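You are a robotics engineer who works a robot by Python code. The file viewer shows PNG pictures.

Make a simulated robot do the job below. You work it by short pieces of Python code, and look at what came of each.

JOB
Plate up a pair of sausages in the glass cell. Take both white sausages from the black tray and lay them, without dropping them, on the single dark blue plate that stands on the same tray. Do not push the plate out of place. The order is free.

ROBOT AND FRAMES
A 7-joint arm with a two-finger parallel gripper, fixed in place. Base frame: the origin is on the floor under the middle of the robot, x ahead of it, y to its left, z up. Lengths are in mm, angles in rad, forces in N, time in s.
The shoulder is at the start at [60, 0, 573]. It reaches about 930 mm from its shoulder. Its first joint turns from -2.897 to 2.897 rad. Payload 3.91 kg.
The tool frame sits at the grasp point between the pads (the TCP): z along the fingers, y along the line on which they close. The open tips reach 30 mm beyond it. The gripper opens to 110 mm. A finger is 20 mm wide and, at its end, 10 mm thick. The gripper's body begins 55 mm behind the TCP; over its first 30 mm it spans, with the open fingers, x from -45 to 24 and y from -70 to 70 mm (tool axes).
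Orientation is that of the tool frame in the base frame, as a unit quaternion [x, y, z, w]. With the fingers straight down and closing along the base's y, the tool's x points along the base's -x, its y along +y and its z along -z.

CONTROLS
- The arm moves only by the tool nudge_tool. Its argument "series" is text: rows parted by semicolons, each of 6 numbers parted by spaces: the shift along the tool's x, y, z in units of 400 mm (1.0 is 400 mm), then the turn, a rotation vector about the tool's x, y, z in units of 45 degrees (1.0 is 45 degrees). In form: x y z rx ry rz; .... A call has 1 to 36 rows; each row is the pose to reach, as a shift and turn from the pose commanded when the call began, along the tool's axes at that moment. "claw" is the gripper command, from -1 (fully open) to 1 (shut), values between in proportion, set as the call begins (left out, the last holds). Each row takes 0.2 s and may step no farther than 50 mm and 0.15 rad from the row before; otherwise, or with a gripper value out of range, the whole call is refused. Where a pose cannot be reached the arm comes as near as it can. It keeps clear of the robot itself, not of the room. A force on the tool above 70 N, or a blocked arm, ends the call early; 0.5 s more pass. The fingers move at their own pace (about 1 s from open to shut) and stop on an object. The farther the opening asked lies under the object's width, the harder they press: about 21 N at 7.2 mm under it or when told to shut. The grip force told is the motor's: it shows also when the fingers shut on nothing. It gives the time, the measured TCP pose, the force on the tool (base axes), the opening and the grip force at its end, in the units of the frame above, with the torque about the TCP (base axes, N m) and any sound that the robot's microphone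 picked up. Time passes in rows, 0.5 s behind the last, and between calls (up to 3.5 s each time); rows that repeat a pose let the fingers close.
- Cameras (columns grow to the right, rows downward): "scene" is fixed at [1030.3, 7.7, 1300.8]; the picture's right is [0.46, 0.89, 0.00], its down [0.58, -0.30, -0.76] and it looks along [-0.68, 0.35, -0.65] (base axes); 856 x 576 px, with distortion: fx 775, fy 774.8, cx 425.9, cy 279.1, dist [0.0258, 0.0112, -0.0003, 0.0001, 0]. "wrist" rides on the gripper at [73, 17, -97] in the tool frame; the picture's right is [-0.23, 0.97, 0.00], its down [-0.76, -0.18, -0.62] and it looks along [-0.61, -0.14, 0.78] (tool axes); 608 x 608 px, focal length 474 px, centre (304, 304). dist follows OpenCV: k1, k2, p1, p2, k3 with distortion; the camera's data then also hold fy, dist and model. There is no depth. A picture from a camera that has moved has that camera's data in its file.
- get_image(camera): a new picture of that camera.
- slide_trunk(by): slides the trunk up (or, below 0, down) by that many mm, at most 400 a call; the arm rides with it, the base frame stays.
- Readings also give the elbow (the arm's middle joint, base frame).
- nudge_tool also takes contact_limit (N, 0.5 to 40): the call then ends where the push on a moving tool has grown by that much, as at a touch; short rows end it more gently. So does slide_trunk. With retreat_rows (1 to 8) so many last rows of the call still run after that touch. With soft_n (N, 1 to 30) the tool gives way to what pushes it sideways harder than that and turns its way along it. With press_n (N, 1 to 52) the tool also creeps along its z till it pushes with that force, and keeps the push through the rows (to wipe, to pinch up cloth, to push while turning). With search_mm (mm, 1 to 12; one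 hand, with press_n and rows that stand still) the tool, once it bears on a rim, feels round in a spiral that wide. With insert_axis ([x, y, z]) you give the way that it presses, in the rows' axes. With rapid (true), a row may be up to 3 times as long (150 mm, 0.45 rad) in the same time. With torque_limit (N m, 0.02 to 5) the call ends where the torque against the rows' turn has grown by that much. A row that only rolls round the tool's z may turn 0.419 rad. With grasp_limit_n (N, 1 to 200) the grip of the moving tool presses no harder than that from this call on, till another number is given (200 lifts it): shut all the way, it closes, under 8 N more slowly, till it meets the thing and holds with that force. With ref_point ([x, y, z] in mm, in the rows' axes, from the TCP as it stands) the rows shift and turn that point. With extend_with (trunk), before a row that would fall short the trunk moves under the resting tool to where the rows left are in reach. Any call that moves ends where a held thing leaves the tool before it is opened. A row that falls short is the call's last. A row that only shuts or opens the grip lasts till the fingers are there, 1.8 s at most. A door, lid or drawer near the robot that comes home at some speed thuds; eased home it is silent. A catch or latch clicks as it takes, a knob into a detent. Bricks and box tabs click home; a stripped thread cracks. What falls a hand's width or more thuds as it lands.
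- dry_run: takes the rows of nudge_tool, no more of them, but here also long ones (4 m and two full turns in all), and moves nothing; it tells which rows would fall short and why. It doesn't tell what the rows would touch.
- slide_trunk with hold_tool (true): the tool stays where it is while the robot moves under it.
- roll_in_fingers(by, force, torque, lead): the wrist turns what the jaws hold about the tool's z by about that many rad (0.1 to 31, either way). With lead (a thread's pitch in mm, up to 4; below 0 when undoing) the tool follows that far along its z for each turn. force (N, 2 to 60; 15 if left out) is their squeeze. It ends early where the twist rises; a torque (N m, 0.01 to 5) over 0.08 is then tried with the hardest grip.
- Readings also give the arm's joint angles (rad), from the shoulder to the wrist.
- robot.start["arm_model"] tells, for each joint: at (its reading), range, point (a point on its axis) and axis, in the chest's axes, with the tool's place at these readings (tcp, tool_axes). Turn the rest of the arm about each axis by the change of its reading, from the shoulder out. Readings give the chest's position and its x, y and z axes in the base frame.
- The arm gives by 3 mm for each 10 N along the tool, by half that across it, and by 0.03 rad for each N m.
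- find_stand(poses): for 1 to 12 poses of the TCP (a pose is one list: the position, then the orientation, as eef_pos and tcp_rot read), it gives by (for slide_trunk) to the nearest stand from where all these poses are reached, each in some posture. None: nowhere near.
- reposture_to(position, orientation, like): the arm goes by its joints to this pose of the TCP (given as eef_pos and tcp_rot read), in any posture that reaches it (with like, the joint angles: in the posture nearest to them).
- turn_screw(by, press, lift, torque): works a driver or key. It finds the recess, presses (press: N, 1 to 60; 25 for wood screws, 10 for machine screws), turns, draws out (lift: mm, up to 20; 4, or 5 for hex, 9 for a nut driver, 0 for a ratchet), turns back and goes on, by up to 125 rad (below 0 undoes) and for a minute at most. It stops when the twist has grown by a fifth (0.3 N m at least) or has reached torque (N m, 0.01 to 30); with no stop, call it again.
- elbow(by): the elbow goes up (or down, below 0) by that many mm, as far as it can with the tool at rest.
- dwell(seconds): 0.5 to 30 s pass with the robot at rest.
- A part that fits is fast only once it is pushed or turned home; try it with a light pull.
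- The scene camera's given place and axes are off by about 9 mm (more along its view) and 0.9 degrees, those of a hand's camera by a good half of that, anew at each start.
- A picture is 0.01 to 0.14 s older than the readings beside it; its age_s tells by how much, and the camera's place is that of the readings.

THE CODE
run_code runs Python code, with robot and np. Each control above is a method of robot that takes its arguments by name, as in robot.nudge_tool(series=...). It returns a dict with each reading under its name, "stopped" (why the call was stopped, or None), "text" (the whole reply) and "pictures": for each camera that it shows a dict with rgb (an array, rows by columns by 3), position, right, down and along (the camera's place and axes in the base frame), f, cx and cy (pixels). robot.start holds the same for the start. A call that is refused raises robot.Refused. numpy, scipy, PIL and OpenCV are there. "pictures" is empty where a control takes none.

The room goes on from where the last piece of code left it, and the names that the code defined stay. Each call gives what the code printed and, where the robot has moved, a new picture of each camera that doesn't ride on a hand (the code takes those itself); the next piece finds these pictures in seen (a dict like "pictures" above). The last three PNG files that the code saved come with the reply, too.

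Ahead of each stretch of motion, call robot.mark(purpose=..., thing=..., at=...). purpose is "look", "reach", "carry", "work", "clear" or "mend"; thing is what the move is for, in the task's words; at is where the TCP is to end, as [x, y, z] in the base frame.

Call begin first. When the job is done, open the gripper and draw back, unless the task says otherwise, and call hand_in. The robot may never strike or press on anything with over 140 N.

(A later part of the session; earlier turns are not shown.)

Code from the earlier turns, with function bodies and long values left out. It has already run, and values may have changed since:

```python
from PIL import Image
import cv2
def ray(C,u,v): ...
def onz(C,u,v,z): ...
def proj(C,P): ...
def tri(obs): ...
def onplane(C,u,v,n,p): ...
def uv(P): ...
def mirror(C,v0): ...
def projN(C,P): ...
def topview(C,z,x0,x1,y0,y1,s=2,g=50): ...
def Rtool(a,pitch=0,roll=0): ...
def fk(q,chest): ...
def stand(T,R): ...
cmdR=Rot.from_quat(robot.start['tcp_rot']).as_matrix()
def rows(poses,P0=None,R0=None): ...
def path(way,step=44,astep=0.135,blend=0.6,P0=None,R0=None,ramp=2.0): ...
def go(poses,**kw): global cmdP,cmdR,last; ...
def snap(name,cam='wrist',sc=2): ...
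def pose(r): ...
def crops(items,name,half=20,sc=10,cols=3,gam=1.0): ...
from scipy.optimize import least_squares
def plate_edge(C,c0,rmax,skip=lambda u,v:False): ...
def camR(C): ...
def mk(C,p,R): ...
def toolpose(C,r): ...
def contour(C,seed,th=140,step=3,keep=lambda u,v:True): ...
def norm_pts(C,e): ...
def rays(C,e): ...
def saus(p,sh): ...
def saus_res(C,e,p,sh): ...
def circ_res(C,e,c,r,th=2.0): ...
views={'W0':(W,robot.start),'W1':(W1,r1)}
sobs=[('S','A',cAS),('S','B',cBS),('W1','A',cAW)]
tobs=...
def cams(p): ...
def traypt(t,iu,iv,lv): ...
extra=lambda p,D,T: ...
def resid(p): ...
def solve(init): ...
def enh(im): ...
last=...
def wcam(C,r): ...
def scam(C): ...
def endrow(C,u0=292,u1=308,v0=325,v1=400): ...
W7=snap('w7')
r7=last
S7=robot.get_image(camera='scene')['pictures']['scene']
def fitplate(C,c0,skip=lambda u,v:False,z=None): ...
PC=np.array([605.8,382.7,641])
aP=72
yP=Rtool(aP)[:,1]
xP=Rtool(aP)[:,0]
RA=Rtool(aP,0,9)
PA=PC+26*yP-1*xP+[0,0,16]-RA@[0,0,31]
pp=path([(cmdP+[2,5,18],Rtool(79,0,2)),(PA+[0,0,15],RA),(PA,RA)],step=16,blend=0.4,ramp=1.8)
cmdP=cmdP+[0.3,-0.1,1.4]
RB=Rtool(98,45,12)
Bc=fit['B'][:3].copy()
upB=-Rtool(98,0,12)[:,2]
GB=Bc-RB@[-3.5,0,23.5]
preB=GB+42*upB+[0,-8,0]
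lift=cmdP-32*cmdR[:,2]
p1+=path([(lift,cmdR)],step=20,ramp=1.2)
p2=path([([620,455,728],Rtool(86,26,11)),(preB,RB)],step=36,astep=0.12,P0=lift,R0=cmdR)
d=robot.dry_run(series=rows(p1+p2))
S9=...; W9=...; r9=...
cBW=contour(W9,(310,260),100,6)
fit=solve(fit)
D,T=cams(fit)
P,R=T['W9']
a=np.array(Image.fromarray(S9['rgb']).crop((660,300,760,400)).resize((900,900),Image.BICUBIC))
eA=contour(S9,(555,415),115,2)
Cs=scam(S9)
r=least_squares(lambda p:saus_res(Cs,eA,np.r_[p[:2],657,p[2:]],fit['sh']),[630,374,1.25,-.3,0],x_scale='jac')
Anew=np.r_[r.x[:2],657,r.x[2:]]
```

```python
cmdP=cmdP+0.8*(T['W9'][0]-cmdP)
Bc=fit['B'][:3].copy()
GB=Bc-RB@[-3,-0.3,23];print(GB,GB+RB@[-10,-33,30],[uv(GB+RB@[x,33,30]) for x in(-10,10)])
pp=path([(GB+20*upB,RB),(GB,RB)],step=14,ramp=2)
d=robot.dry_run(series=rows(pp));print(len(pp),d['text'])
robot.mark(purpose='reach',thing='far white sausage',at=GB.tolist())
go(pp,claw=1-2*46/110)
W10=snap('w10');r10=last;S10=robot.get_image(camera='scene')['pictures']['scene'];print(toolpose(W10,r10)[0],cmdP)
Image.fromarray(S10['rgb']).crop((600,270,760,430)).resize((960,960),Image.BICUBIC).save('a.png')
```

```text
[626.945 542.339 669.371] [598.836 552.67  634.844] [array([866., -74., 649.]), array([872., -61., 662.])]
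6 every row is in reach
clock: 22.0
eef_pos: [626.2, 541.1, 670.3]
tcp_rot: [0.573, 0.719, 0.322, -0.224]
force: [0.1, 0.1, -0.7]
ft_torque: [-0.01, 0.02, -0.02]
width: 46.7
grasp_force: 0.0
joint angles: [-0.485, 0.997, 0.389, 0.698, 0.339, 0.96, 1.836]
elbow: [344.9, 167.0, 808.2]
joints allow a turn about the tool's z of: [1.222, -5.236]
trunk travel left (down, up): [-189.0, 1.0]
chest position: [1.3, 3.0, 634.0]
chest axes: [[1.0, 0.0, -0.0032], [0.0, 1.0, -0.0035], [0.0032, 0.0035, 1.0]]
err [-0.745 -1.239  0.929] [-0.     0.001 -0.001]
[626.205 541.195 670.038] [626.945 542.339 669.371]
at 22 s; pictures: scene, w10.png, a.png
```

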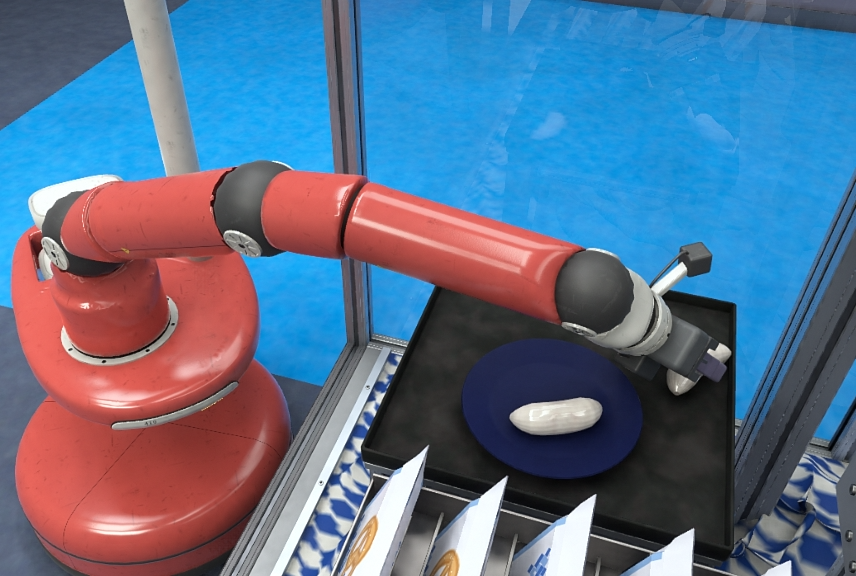

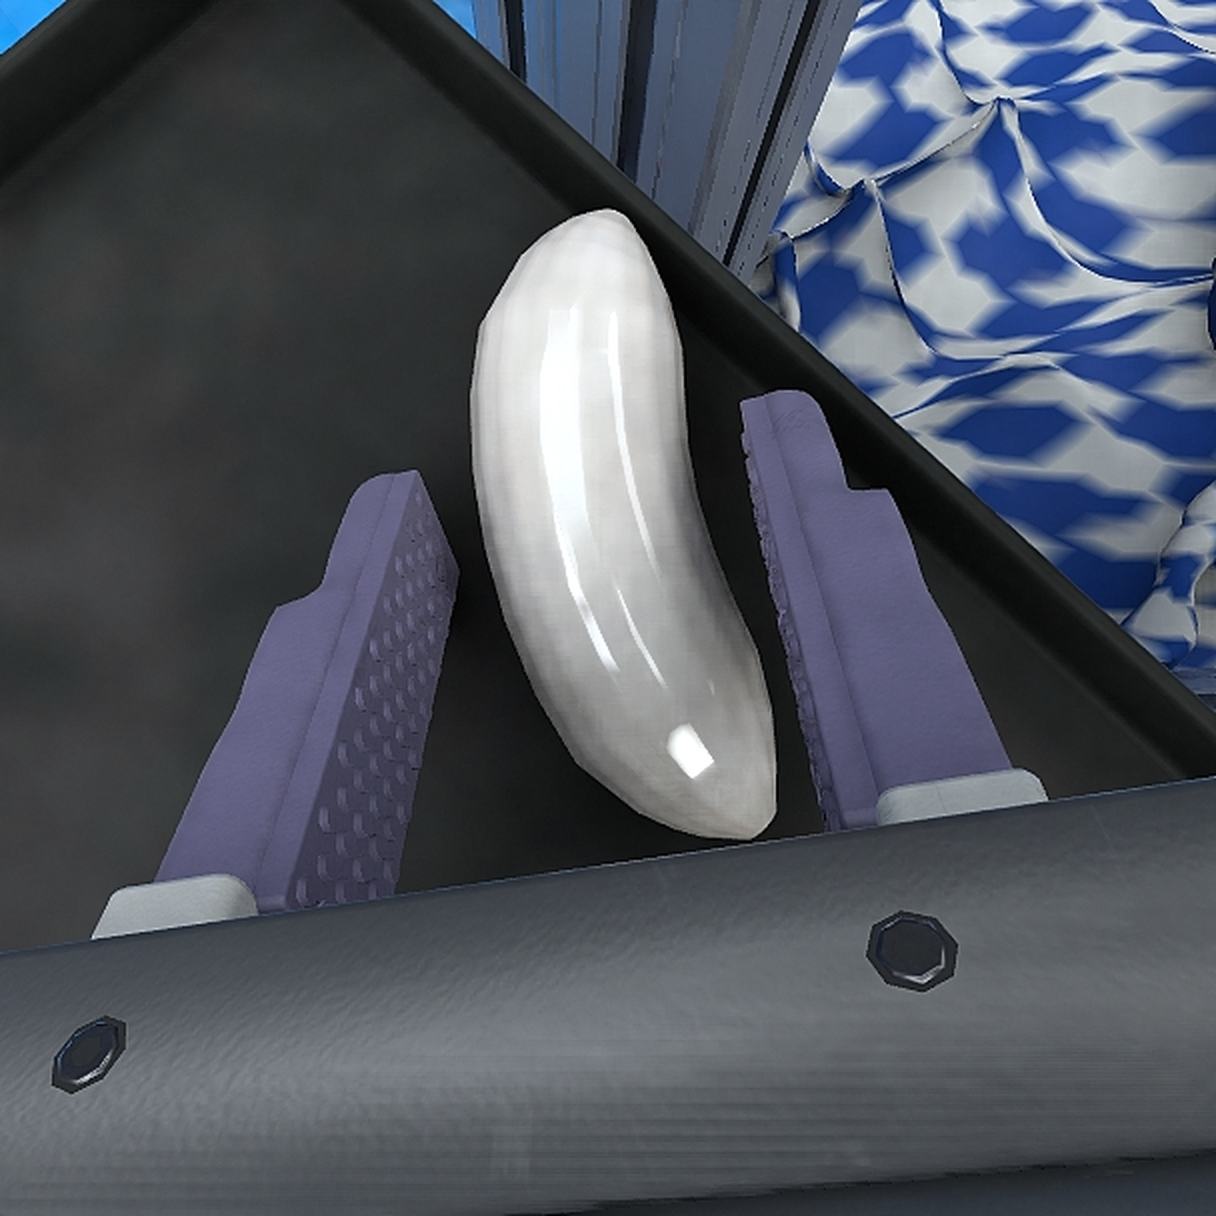

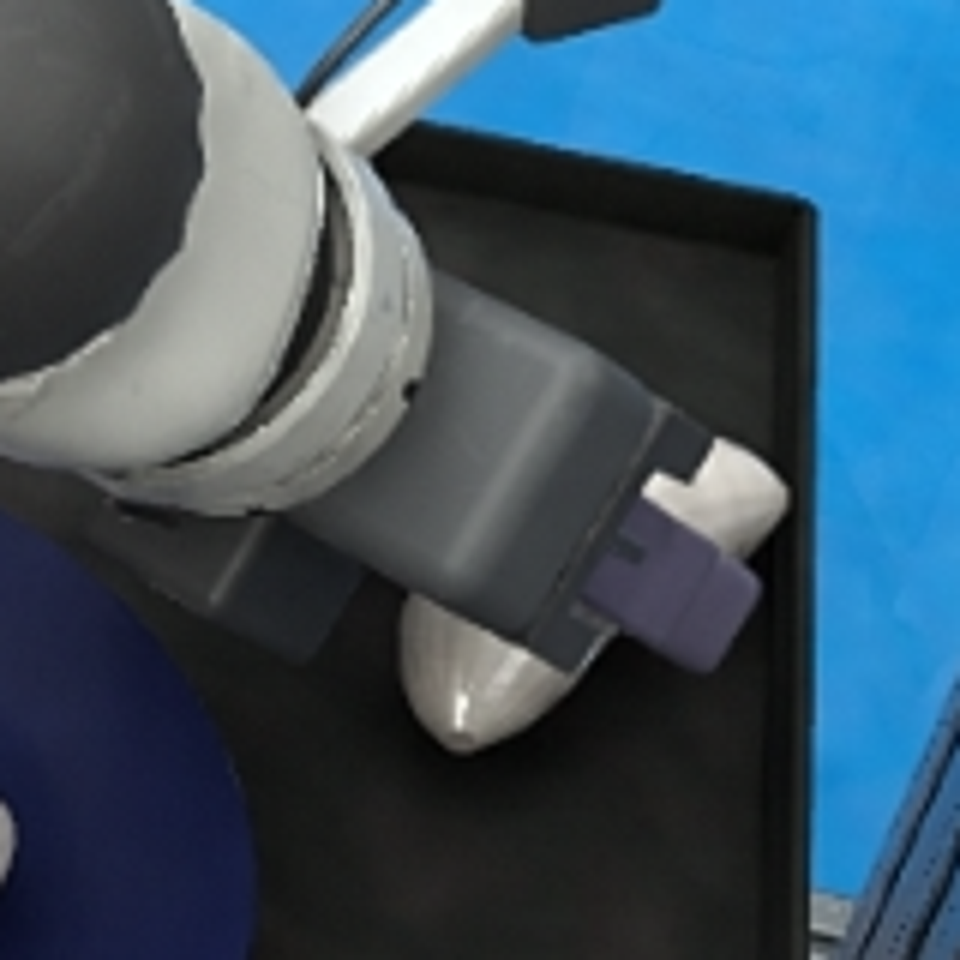

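```python
dv=-3*upB+[0,2,0]
robot.mark(purpose='reach',thing='far white sausage',at=(cmdP+dv).tolist())
go([(cmdP+f*dv,cmdR) for f in(.6,1,1,1,1,1)],claw=1-2*16/110,grasp_limit_n=8)
W11=snap('w11');r11=last;S11=robot.get_image(camera='scene')['pictures']['scene'];print(toolpose(W11,r11)[0],cmdP)
Image.fromarray(S11['rgb']).crop((600,270,760,430)).resize((960,960),Image.BICUBIC).save('a.png')
```

```text
clock: 23.8
eef_pos: [627.2, 545.4, 667.3]
tcp_rot: [0.572, 0.72, 0.323, -0.226]
force: [-0.5, -0.5, 1.2]
mean force: [-0.15, -0.26, 0.55]
ft_torque: [-0.01, 0.0, 0.0]
width: 22.5
grasp_force: 5.6
joint angles: [-0.489, 1.009, 0.389, 0.686, 0.34, 0.958, 1.833]
elbow: [349.9, 169.4, 803.8]
joints allow a turn about the tool's z of: [1.222, -5.236]
trunk travel left (down, up): [-189.0, 1.0]
chest position: [1.2, 3.0, 634.0]
chest axes: [[1.0, 0.0, -0.003], [0.0, 1.0, -0.0034], [0.003, 0.0034, 1.0]]
err [-0.363  0.974  0.863] [0.003 0.002 0.002]
[628.005 544.018 667.699] [627.563 544.426 666.437]
at 24 s; pictures: scene, w11.png, a.png
```

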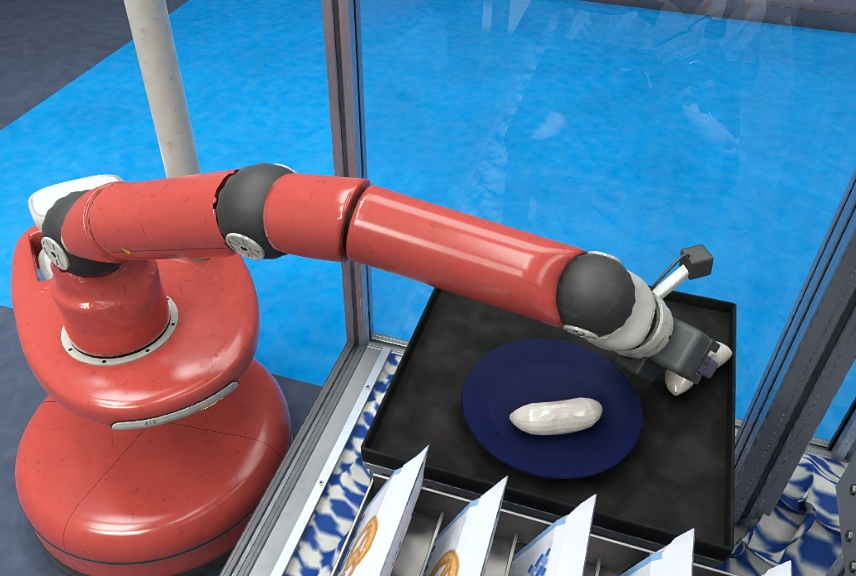

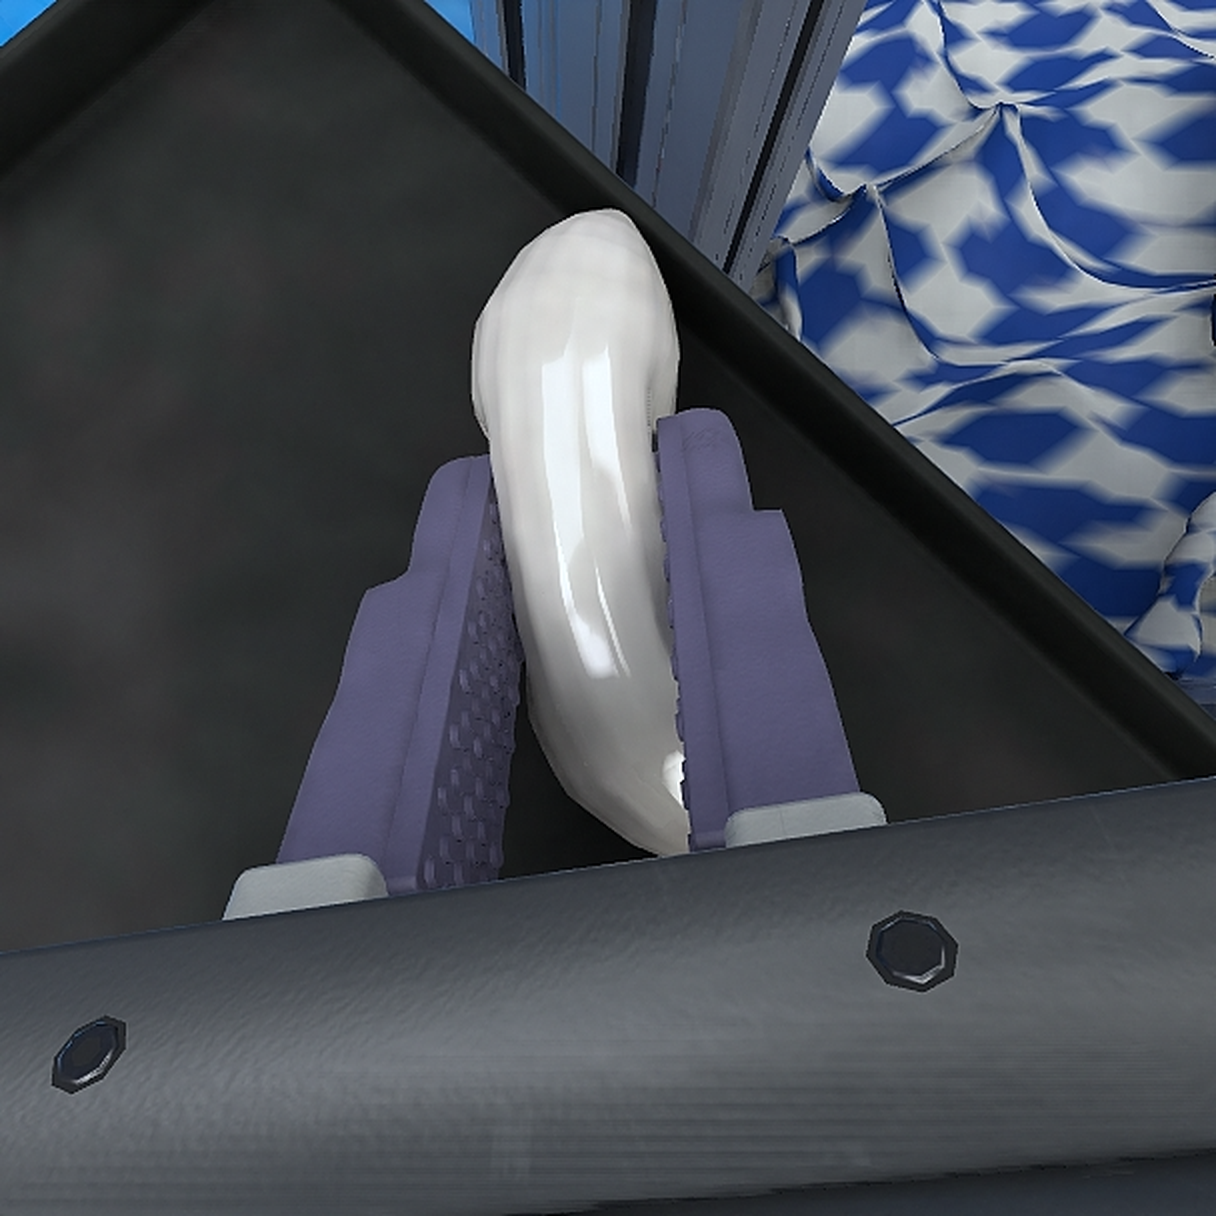

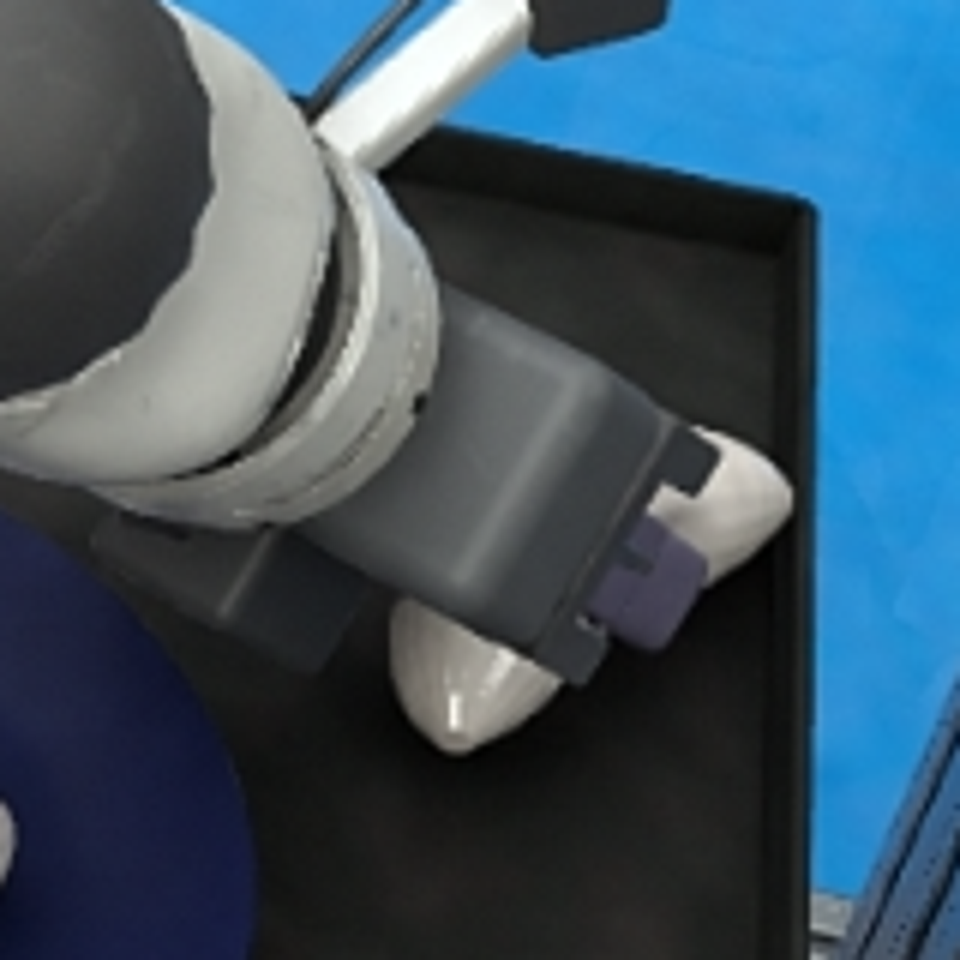

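```python
aP=70;yP=Rtool(aP)[:,1];xP=Rtool(aP)[:,0]
RP=Rtool(aP-4,45,12);hold=cmdR.T@(Bc-cmdP);print(hold)
PC=np.array([605.2,382.7,641.3])
PB=PC-30*yP+[0,0,16]-RP@hold;print(PB)
robot.mark(purpose='carry',thing='far white sausage',at=PB.tolist())
go(path([(cmdP+[-2,-2,18],cmdR),(cmdP+[-9,-14,44],cmdR)],step=15,ramp=2))
W12=snap('w12');r12=last;S12=robot.get_image(camera='scene')['pictures']['scene'];print(toolpose(W12,r12)[0],cmdP)
Image.fromarray(S12['rgb']).crop((600,250,760,410)).resize((960,960),Image.BICUBIC).save('a.png')
```

```text
[-2.238 -0.572 19.437]
[569.663 382.919 672.411]
clock: 25.5
eef_pos: [618.6, 529.8, 710.2]
tcp_rot: [0.572, 0.719, 0.326, -0.222]
force: [-0.3, 0.1, -0.6]
ft_torque: [-0.03, 0.0, 0.0]
width: 18.3
grasp_force: 6.8
joint angles: [-0.45, 0.929, 0.452, 0.724, 0.281, 0.99, 1.878]
elbow: [341.1, 148.8, 829.1]
joints allow a turn about the tool's z of: [1.222, -5.236]
trunk travel left (down, up): [-189.0, 1.0]
chest position: [1.3, 3.0, 633.5]
chest axes: [[1.0, 0.0, -0.0031], [0.0, 1.0, -0.0034], [0.0031, 0.0034, 1.0]]
err [ 0.037 -0.626 -0.237] [ 0.004 -0.007 -0.003]
[618.741 528.782 711.499] [618.563 530.426 710.437]
at 26 s; pictures: scene, w12.png, a.png
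```

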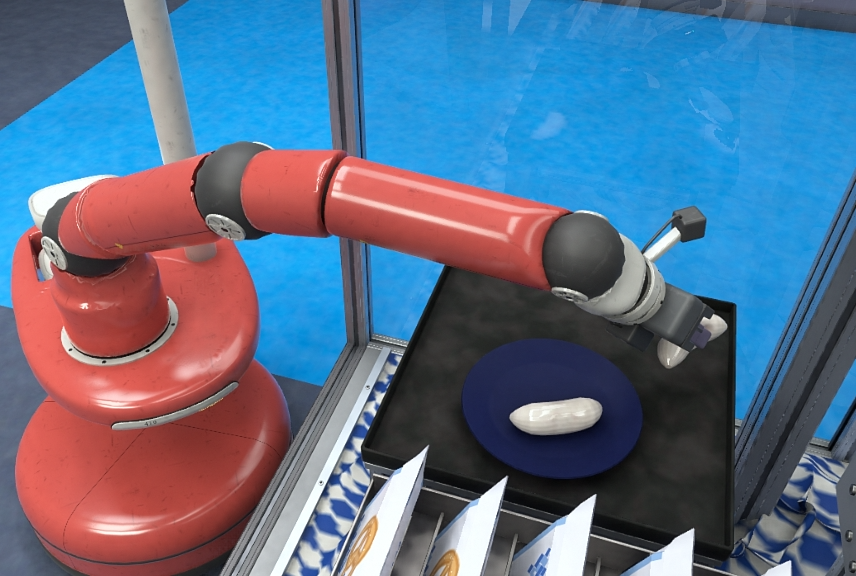

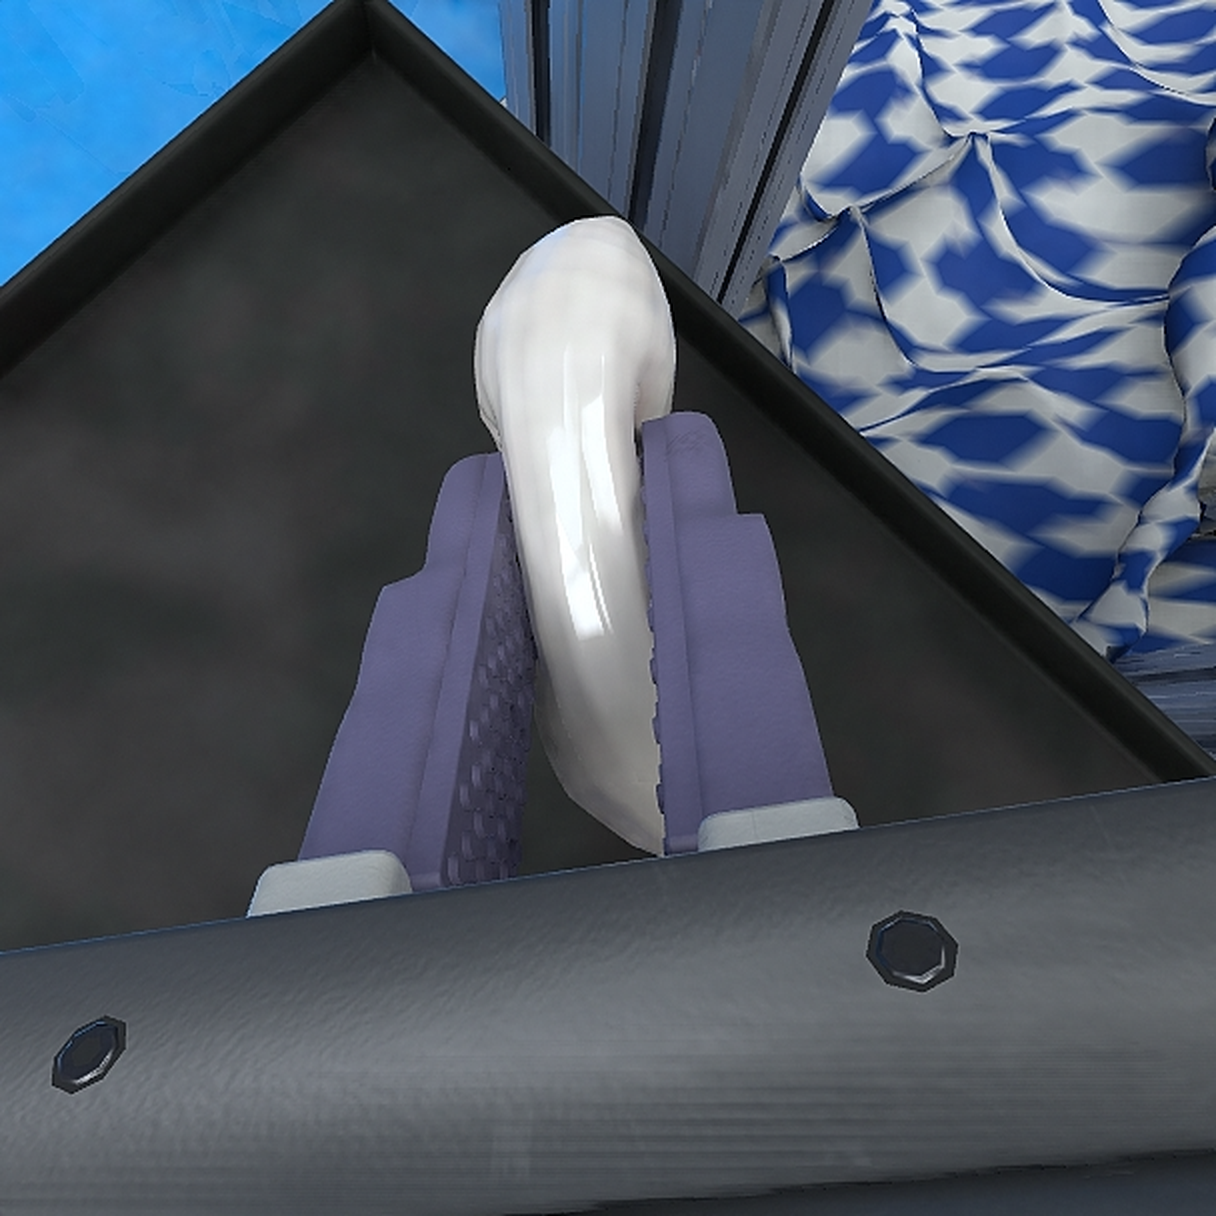

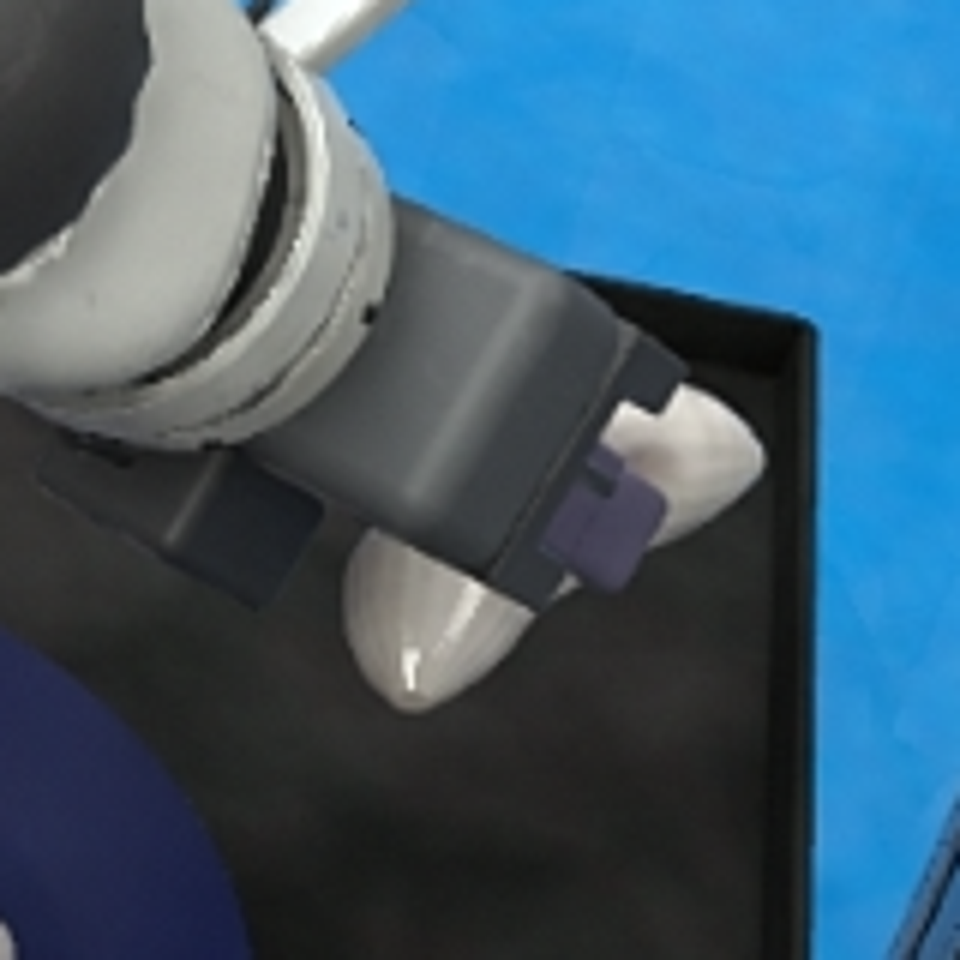

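```python
RP=Rtool(aP-4,45,7)
PB=PC-31*yP+[0,0,17]-RP@hold;print(PB,PB+RP@[-10,-30,30])
pp=path([([586,465,712],Rtool(84,45,10)),(PB+[0,4,30],RP),(PB+[0,0,17],RP)],step=30,astep=0.11,blend=0.5)
d=robot.dry_run(series=rows(pp+[(PB,RP)]));print(len(pp),d['text'])
if 'every row' in d['text']:
    robot.mark(purpose='carry',thing='far white sausage',at=PB.tolist())
    go(pp)
    W13=snap('w13');r13=last;S13=robot.get_image(camera='scene')['pictures']['scene'];print(toolpose(W13,r13)[0],cmdP)
    Image.fromarray(S13['rgb']).crop((420,250,670,500)).resize((1000,1000),Image.BICUBIC).save('a.png')
    Image.fromarray(topview(wcam(W13,r13),654,490,730,270,510,4,20)).save('b.png')
```

```text
[569.935 382.721 673.582] [551.634 406.35  641.853]
8 every row is in reach
clock: 27.7
eef_pos: [568.0, 381.8, 691.8]
tcp_rot: [0.76, 0.522, 0.352, -0.161]
force: [0.5, 0.4, -0.4]
ft_torque: [-0.01, 0.02, -0.03]
width: 17.8
grasp_force: 6.0
joint angles: [-0.234, 0.414, 0.391, 1.669, 0.501, 0.408, 2.08]
elbow: [236.3, 56.8, 961.1]
joints allow a turn about the tool's z of: [1.222, -6.283]
trunk travel left (down, up): [-189.0, 1.0]
chest position: [0.4, 1.8, 633.7]
chest axes: [[1.0, 0.0, -0.0022], [0.0, 1.0, -0.0024], [0.0022, 0.0024, 1.0]]
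err [-1.935 -0.921  1.218] [ 0.001 -0.002  0.001]
[569.389 381.677 690.814] [569.935 382.721 690.582]
at 28 s; pictures: scene, w13.png, a.png, b.png
```

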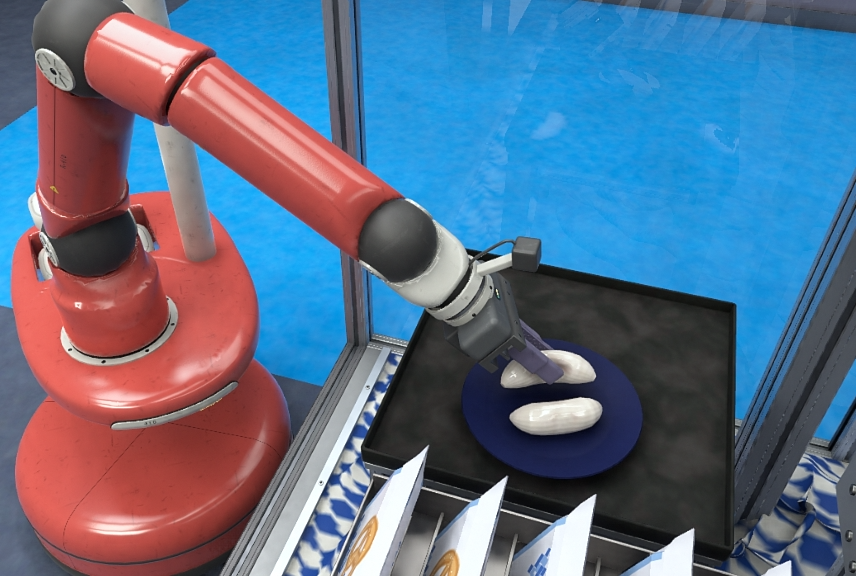

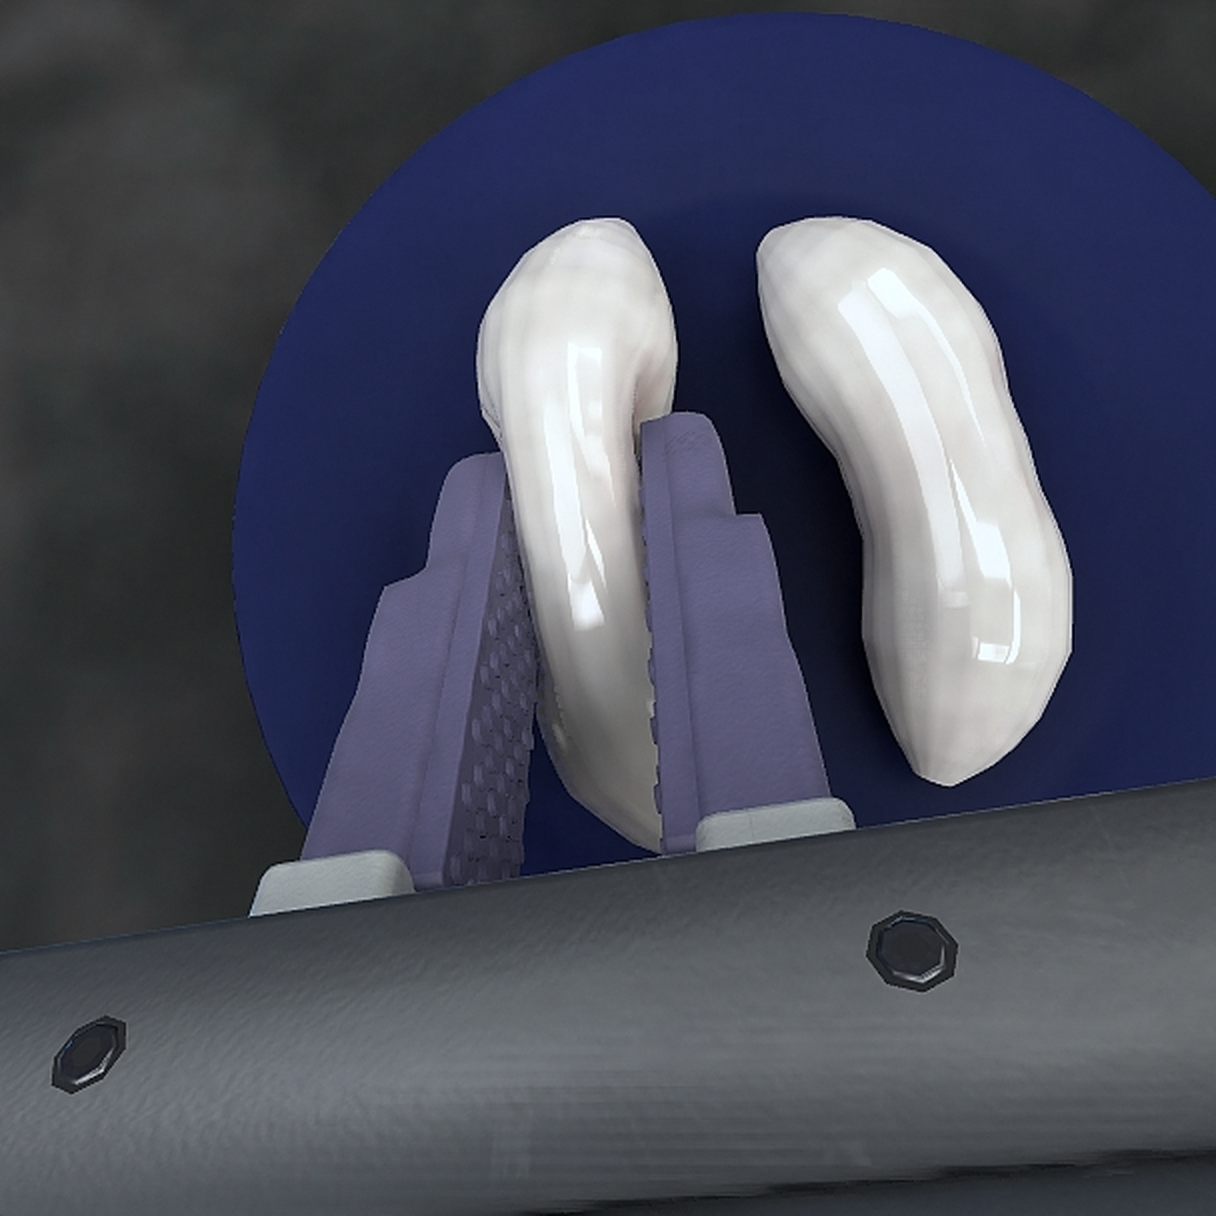

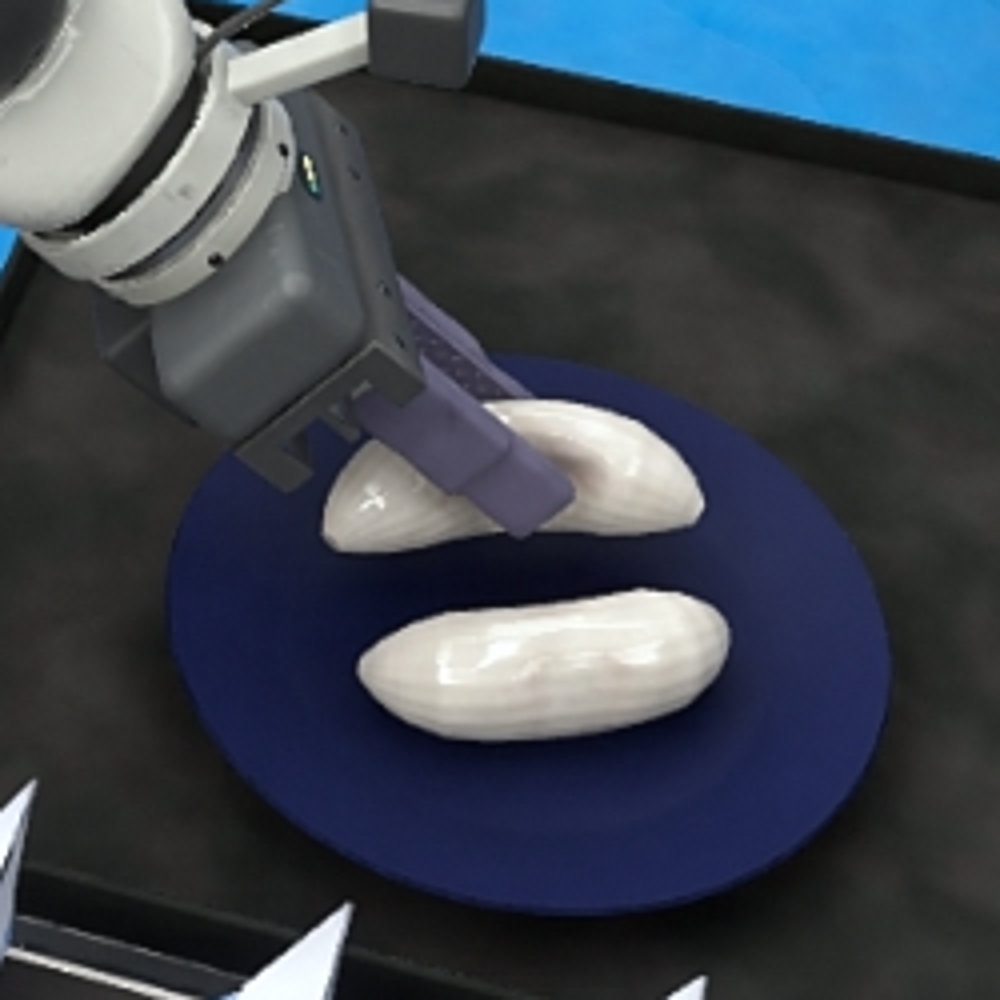

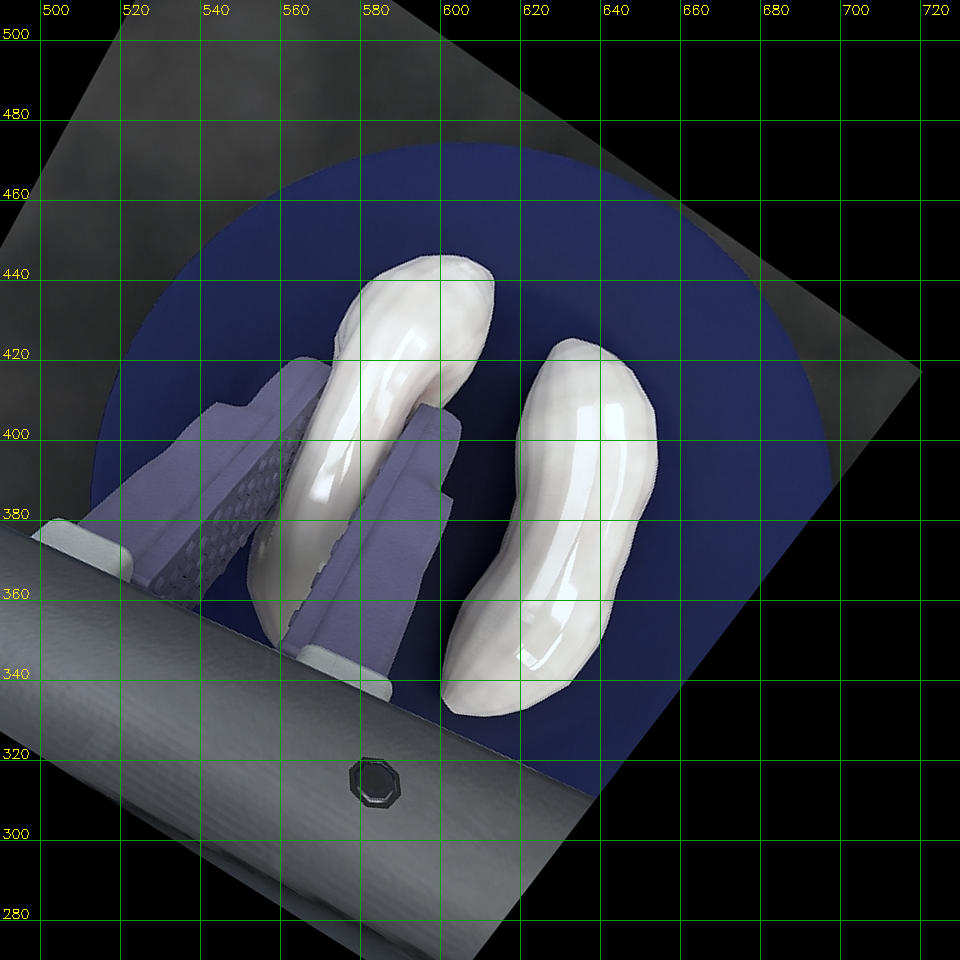

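```python
PB2=PB+[1,0,0.4]
robot.mark(purpose='carry',thing='far white sausage',at=PB2.tolist())
go(path([(PB2,RP)],step=9,ramp=1.8))
W14=snap('w14',sc=1)
if not last['stopped']:
    robot.mark(purpose='clear',thing='far white sausage',at=PB2.tolist())
    go([(cmdP,cmdR)],claw=1-2*40/110)
    W15=snap('w15');r15=last;S15=robot.get_image(camera='scene')['pictures']['scene']
    Image.fromarray(S15['rgb']).crop((420,250,670,500)).resize((1000,1000),Image.BICUBIC).save('a.png')
```

```text
clock: 28.8
eef_pos: [570.9, 381.1, 676.3]
tcp_rot: [0.76, 0.522, 0.353, -0.161]
force: [-0.5, 0.4, 2.6]
ft_torque: [0.04, 0.0, 0.02]
width: 17.6
grasp_force: 5.8
joint angles: [-0.218, 0.438, 0.412, 1.688, 0.52, 0.372, 2.047]
elbow: [242.2, 52.9, 956.8]
joints allow a turn about the tool's z of: [1.222, -6.283]
trunk travel left (down, up): [-189.0, 1.0]
chest position: [0.2, 1.8, 633.8]
chest axes: [[1.0, 0.0, -0.002], [0.0, 1.0, -0.0023], [0.002, 0.0023, 1.0]]
err [-0.035 -1.621  2.318] [ 0.003 -0.003  0.001]
clock: 29.4
eef_pos: [570.2, 381.4, 674.7]
tcp_rot: [0.76, 0.522, 0.352, -0.161]
force: [-0.7, -0.2, 0.1]
mean force: [-0.25, 0.0, 1.21]
ft_torque: [-0.01, -0.01, 0.0]
width: 40.0
grasp_force: 0.1
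joint angles: [-0.218, 0.44, 0.412, 1.689, 0.52, 0.37, 2.046]
elbow: [244.9, 57.3, 956.9]
joints allow a turn about the tool's z of: [1.222, -6.283]
trunk travel left (down, up): [-189.0, 1.0]
chest position: [0.4, 1.8, 633.7]
chest axes: [[1.0, 0.0, -0.0022], [0.0, 1.0, -0.0024], [0.0022, 0.0024, 1.0]]
err [-0.735 -1.321  0.718] [ 0.001 -0.002  0.001]
at 29 s; pictures: scene, w14.png, w15.png, a.png
```

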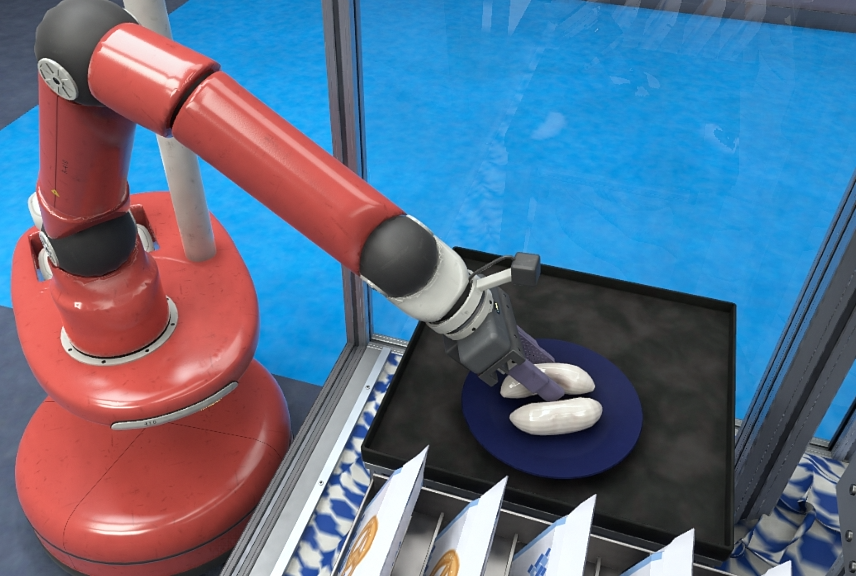

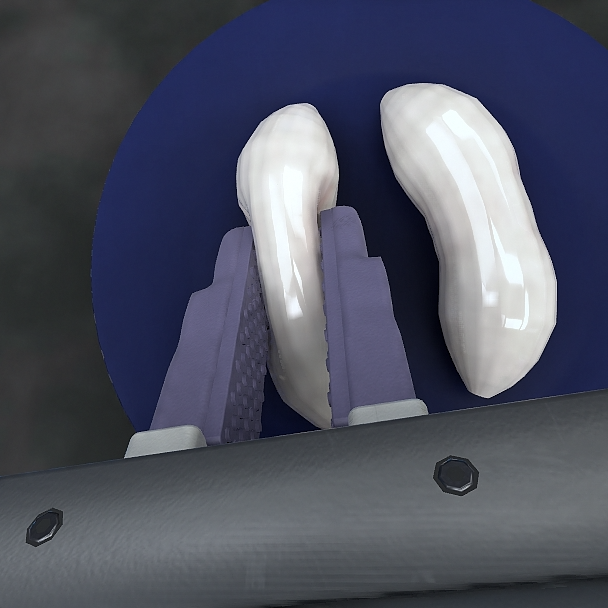

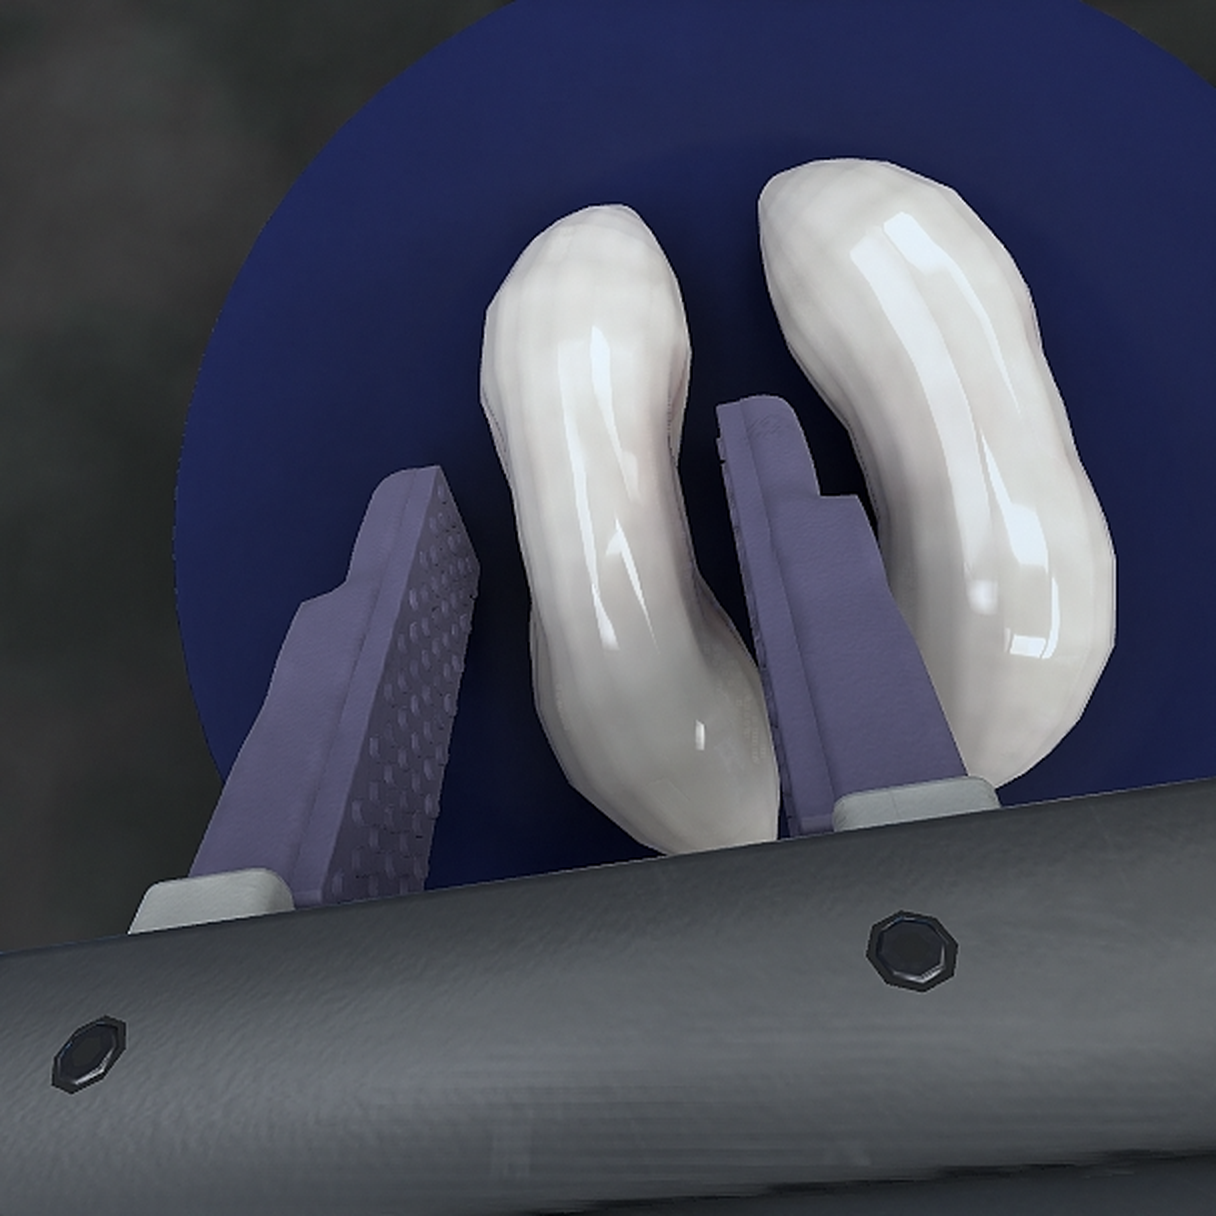

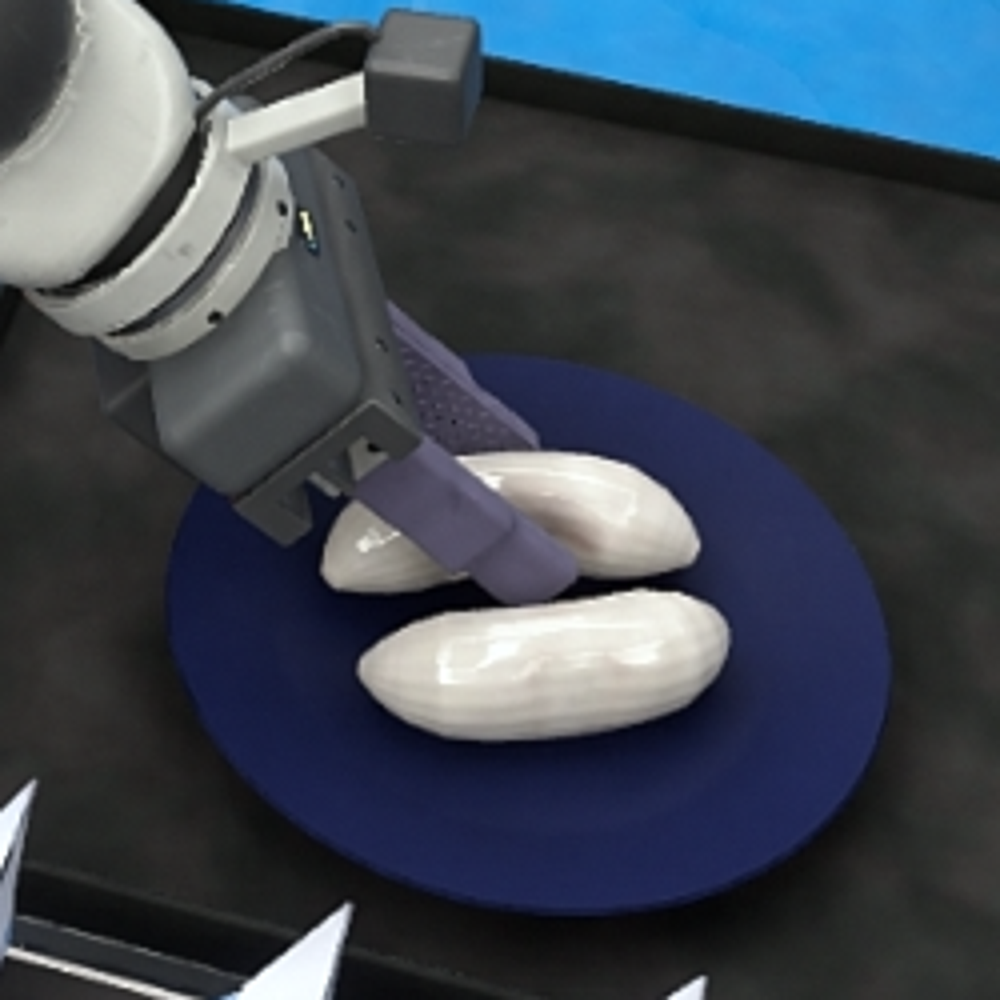

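```python
up=-Rtool(aP-4,0,7)[:,2]
l1=cmdP+42*up-4*xP;end=l1+[-45,-75,105]
robot.mark(purpose='clear',thing='white sausages on the dark blue plate',at=end.tolist())
go(path([(l1,cmdR)],step=20,ramp=1.5))
pp=path([(end,cmdR)],step=38,ramp=1.8);d=robot.dry_run(series=rows(pp));print(d['text'])
if 'every row' in d['text'] and not last['stopped']: go(pp,claw=-1)
W16=snap('w16');r16=last;S16=robot.get_image(camera='scene')['pictures']['scene'];Cs=scam(S16)
Image.fromarray(S16['rgb']).crop((420,280,670,530)).resize((1000,1000),Image.BICUBIC).save('a.png')
for seed,p0 in[((555,415),[630,374,1.25,-.3,0]),((548,378),[577,393,-1.9,-.2,0])]:
    e=contour(S16,seed,115,2)
    r=least_squares(lambda p:saus_res(Cs,e,np.r_[p[:2],657,p[2:]],fit['sh']),p0,x_scale='jac');c,rad=saus(np.r_[r.x[:2],657,r.x[2:]],fit['sh'])
    print(r.x,np.sqrt((r.fun**2).mean()),'max radius from plate centre',(np.linalg.norm(c[:,:2]-PC[:2],axis=1)+rad).max())
Image.fromarray(((S16['rgb'].astype(int)+S7['rgb'])//2).astype(np.uint8)).save('b.png')
```

```text
clock: 30.6
eef_pos: [563.5, 382.7, 716.2]
tcp_rot: [0.76, 0.522, 0.352, -0.161]
force: [-0.5, -0.5, 0.8]
ft_torque: [0.01, 0.01, -0.01]
width: 40.0
grasp_force: 0.0
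joint angles: [-0.265, 0.375, 0.354, 1.642, 0.485, 0.466, 2.128]
elbow: [220.0, 57.3, 970.9]
joints allow a turn about the tool's z of: [1.047, -6.283]
trunk travel left (down, up): [-189.0, 1.0]
chest position: [0.3, 1.9, 633.7]
chest axes: [[1.0, 0.0, -0.002], [0.0, 1.0, -0.0025], [0.002, 0.0025, 1.0]]
err [-1.391  1.656  0.531] [ 0.001 -0.002  0.001]
every row is in reach
clock: 32.2
eef_pos: [519.0, 307.9, 819.9]
tcp_rot: [0.761, 0.522, 0.35, -0.161]
force: [-0.1, 1.4, 0.2]
ft_torque: [-0.01, 0.0, -0.03]
width: 109.6
grasp_force: 0.1
joint angles: [-0.138, 0.112, 0.33, 1.681, 0.56, 0.737, 2.091]
elbow: [133.2, 22.8, 1001.6]
joints allow a turn about the tool's z of: [0.873, -6.283]
trunk travel left (down, up): [-189.0, 1.0]
chest position: [-0.1, 1.6, 633.7]
chest axes: [[1.0, 0.0, -0.0015], [0.0, 1.0, -0.002], [0.0015, 0.002, 1.0]]
err [-0.891  1.856 -0.769] [-0.001  0.002  0.   ]
[629.1   373.945   1.192  -0.482  -0.075] 0.4277976915169568 max radius from plate centre 52.41456411775963
[579.527 392.482  -2.098  -0.347   0.168] 0.9863554623661216 max radius from plate centre 55.146670448537265
at 32 s; pictures: scene, w16.png, a.png, b.png
```

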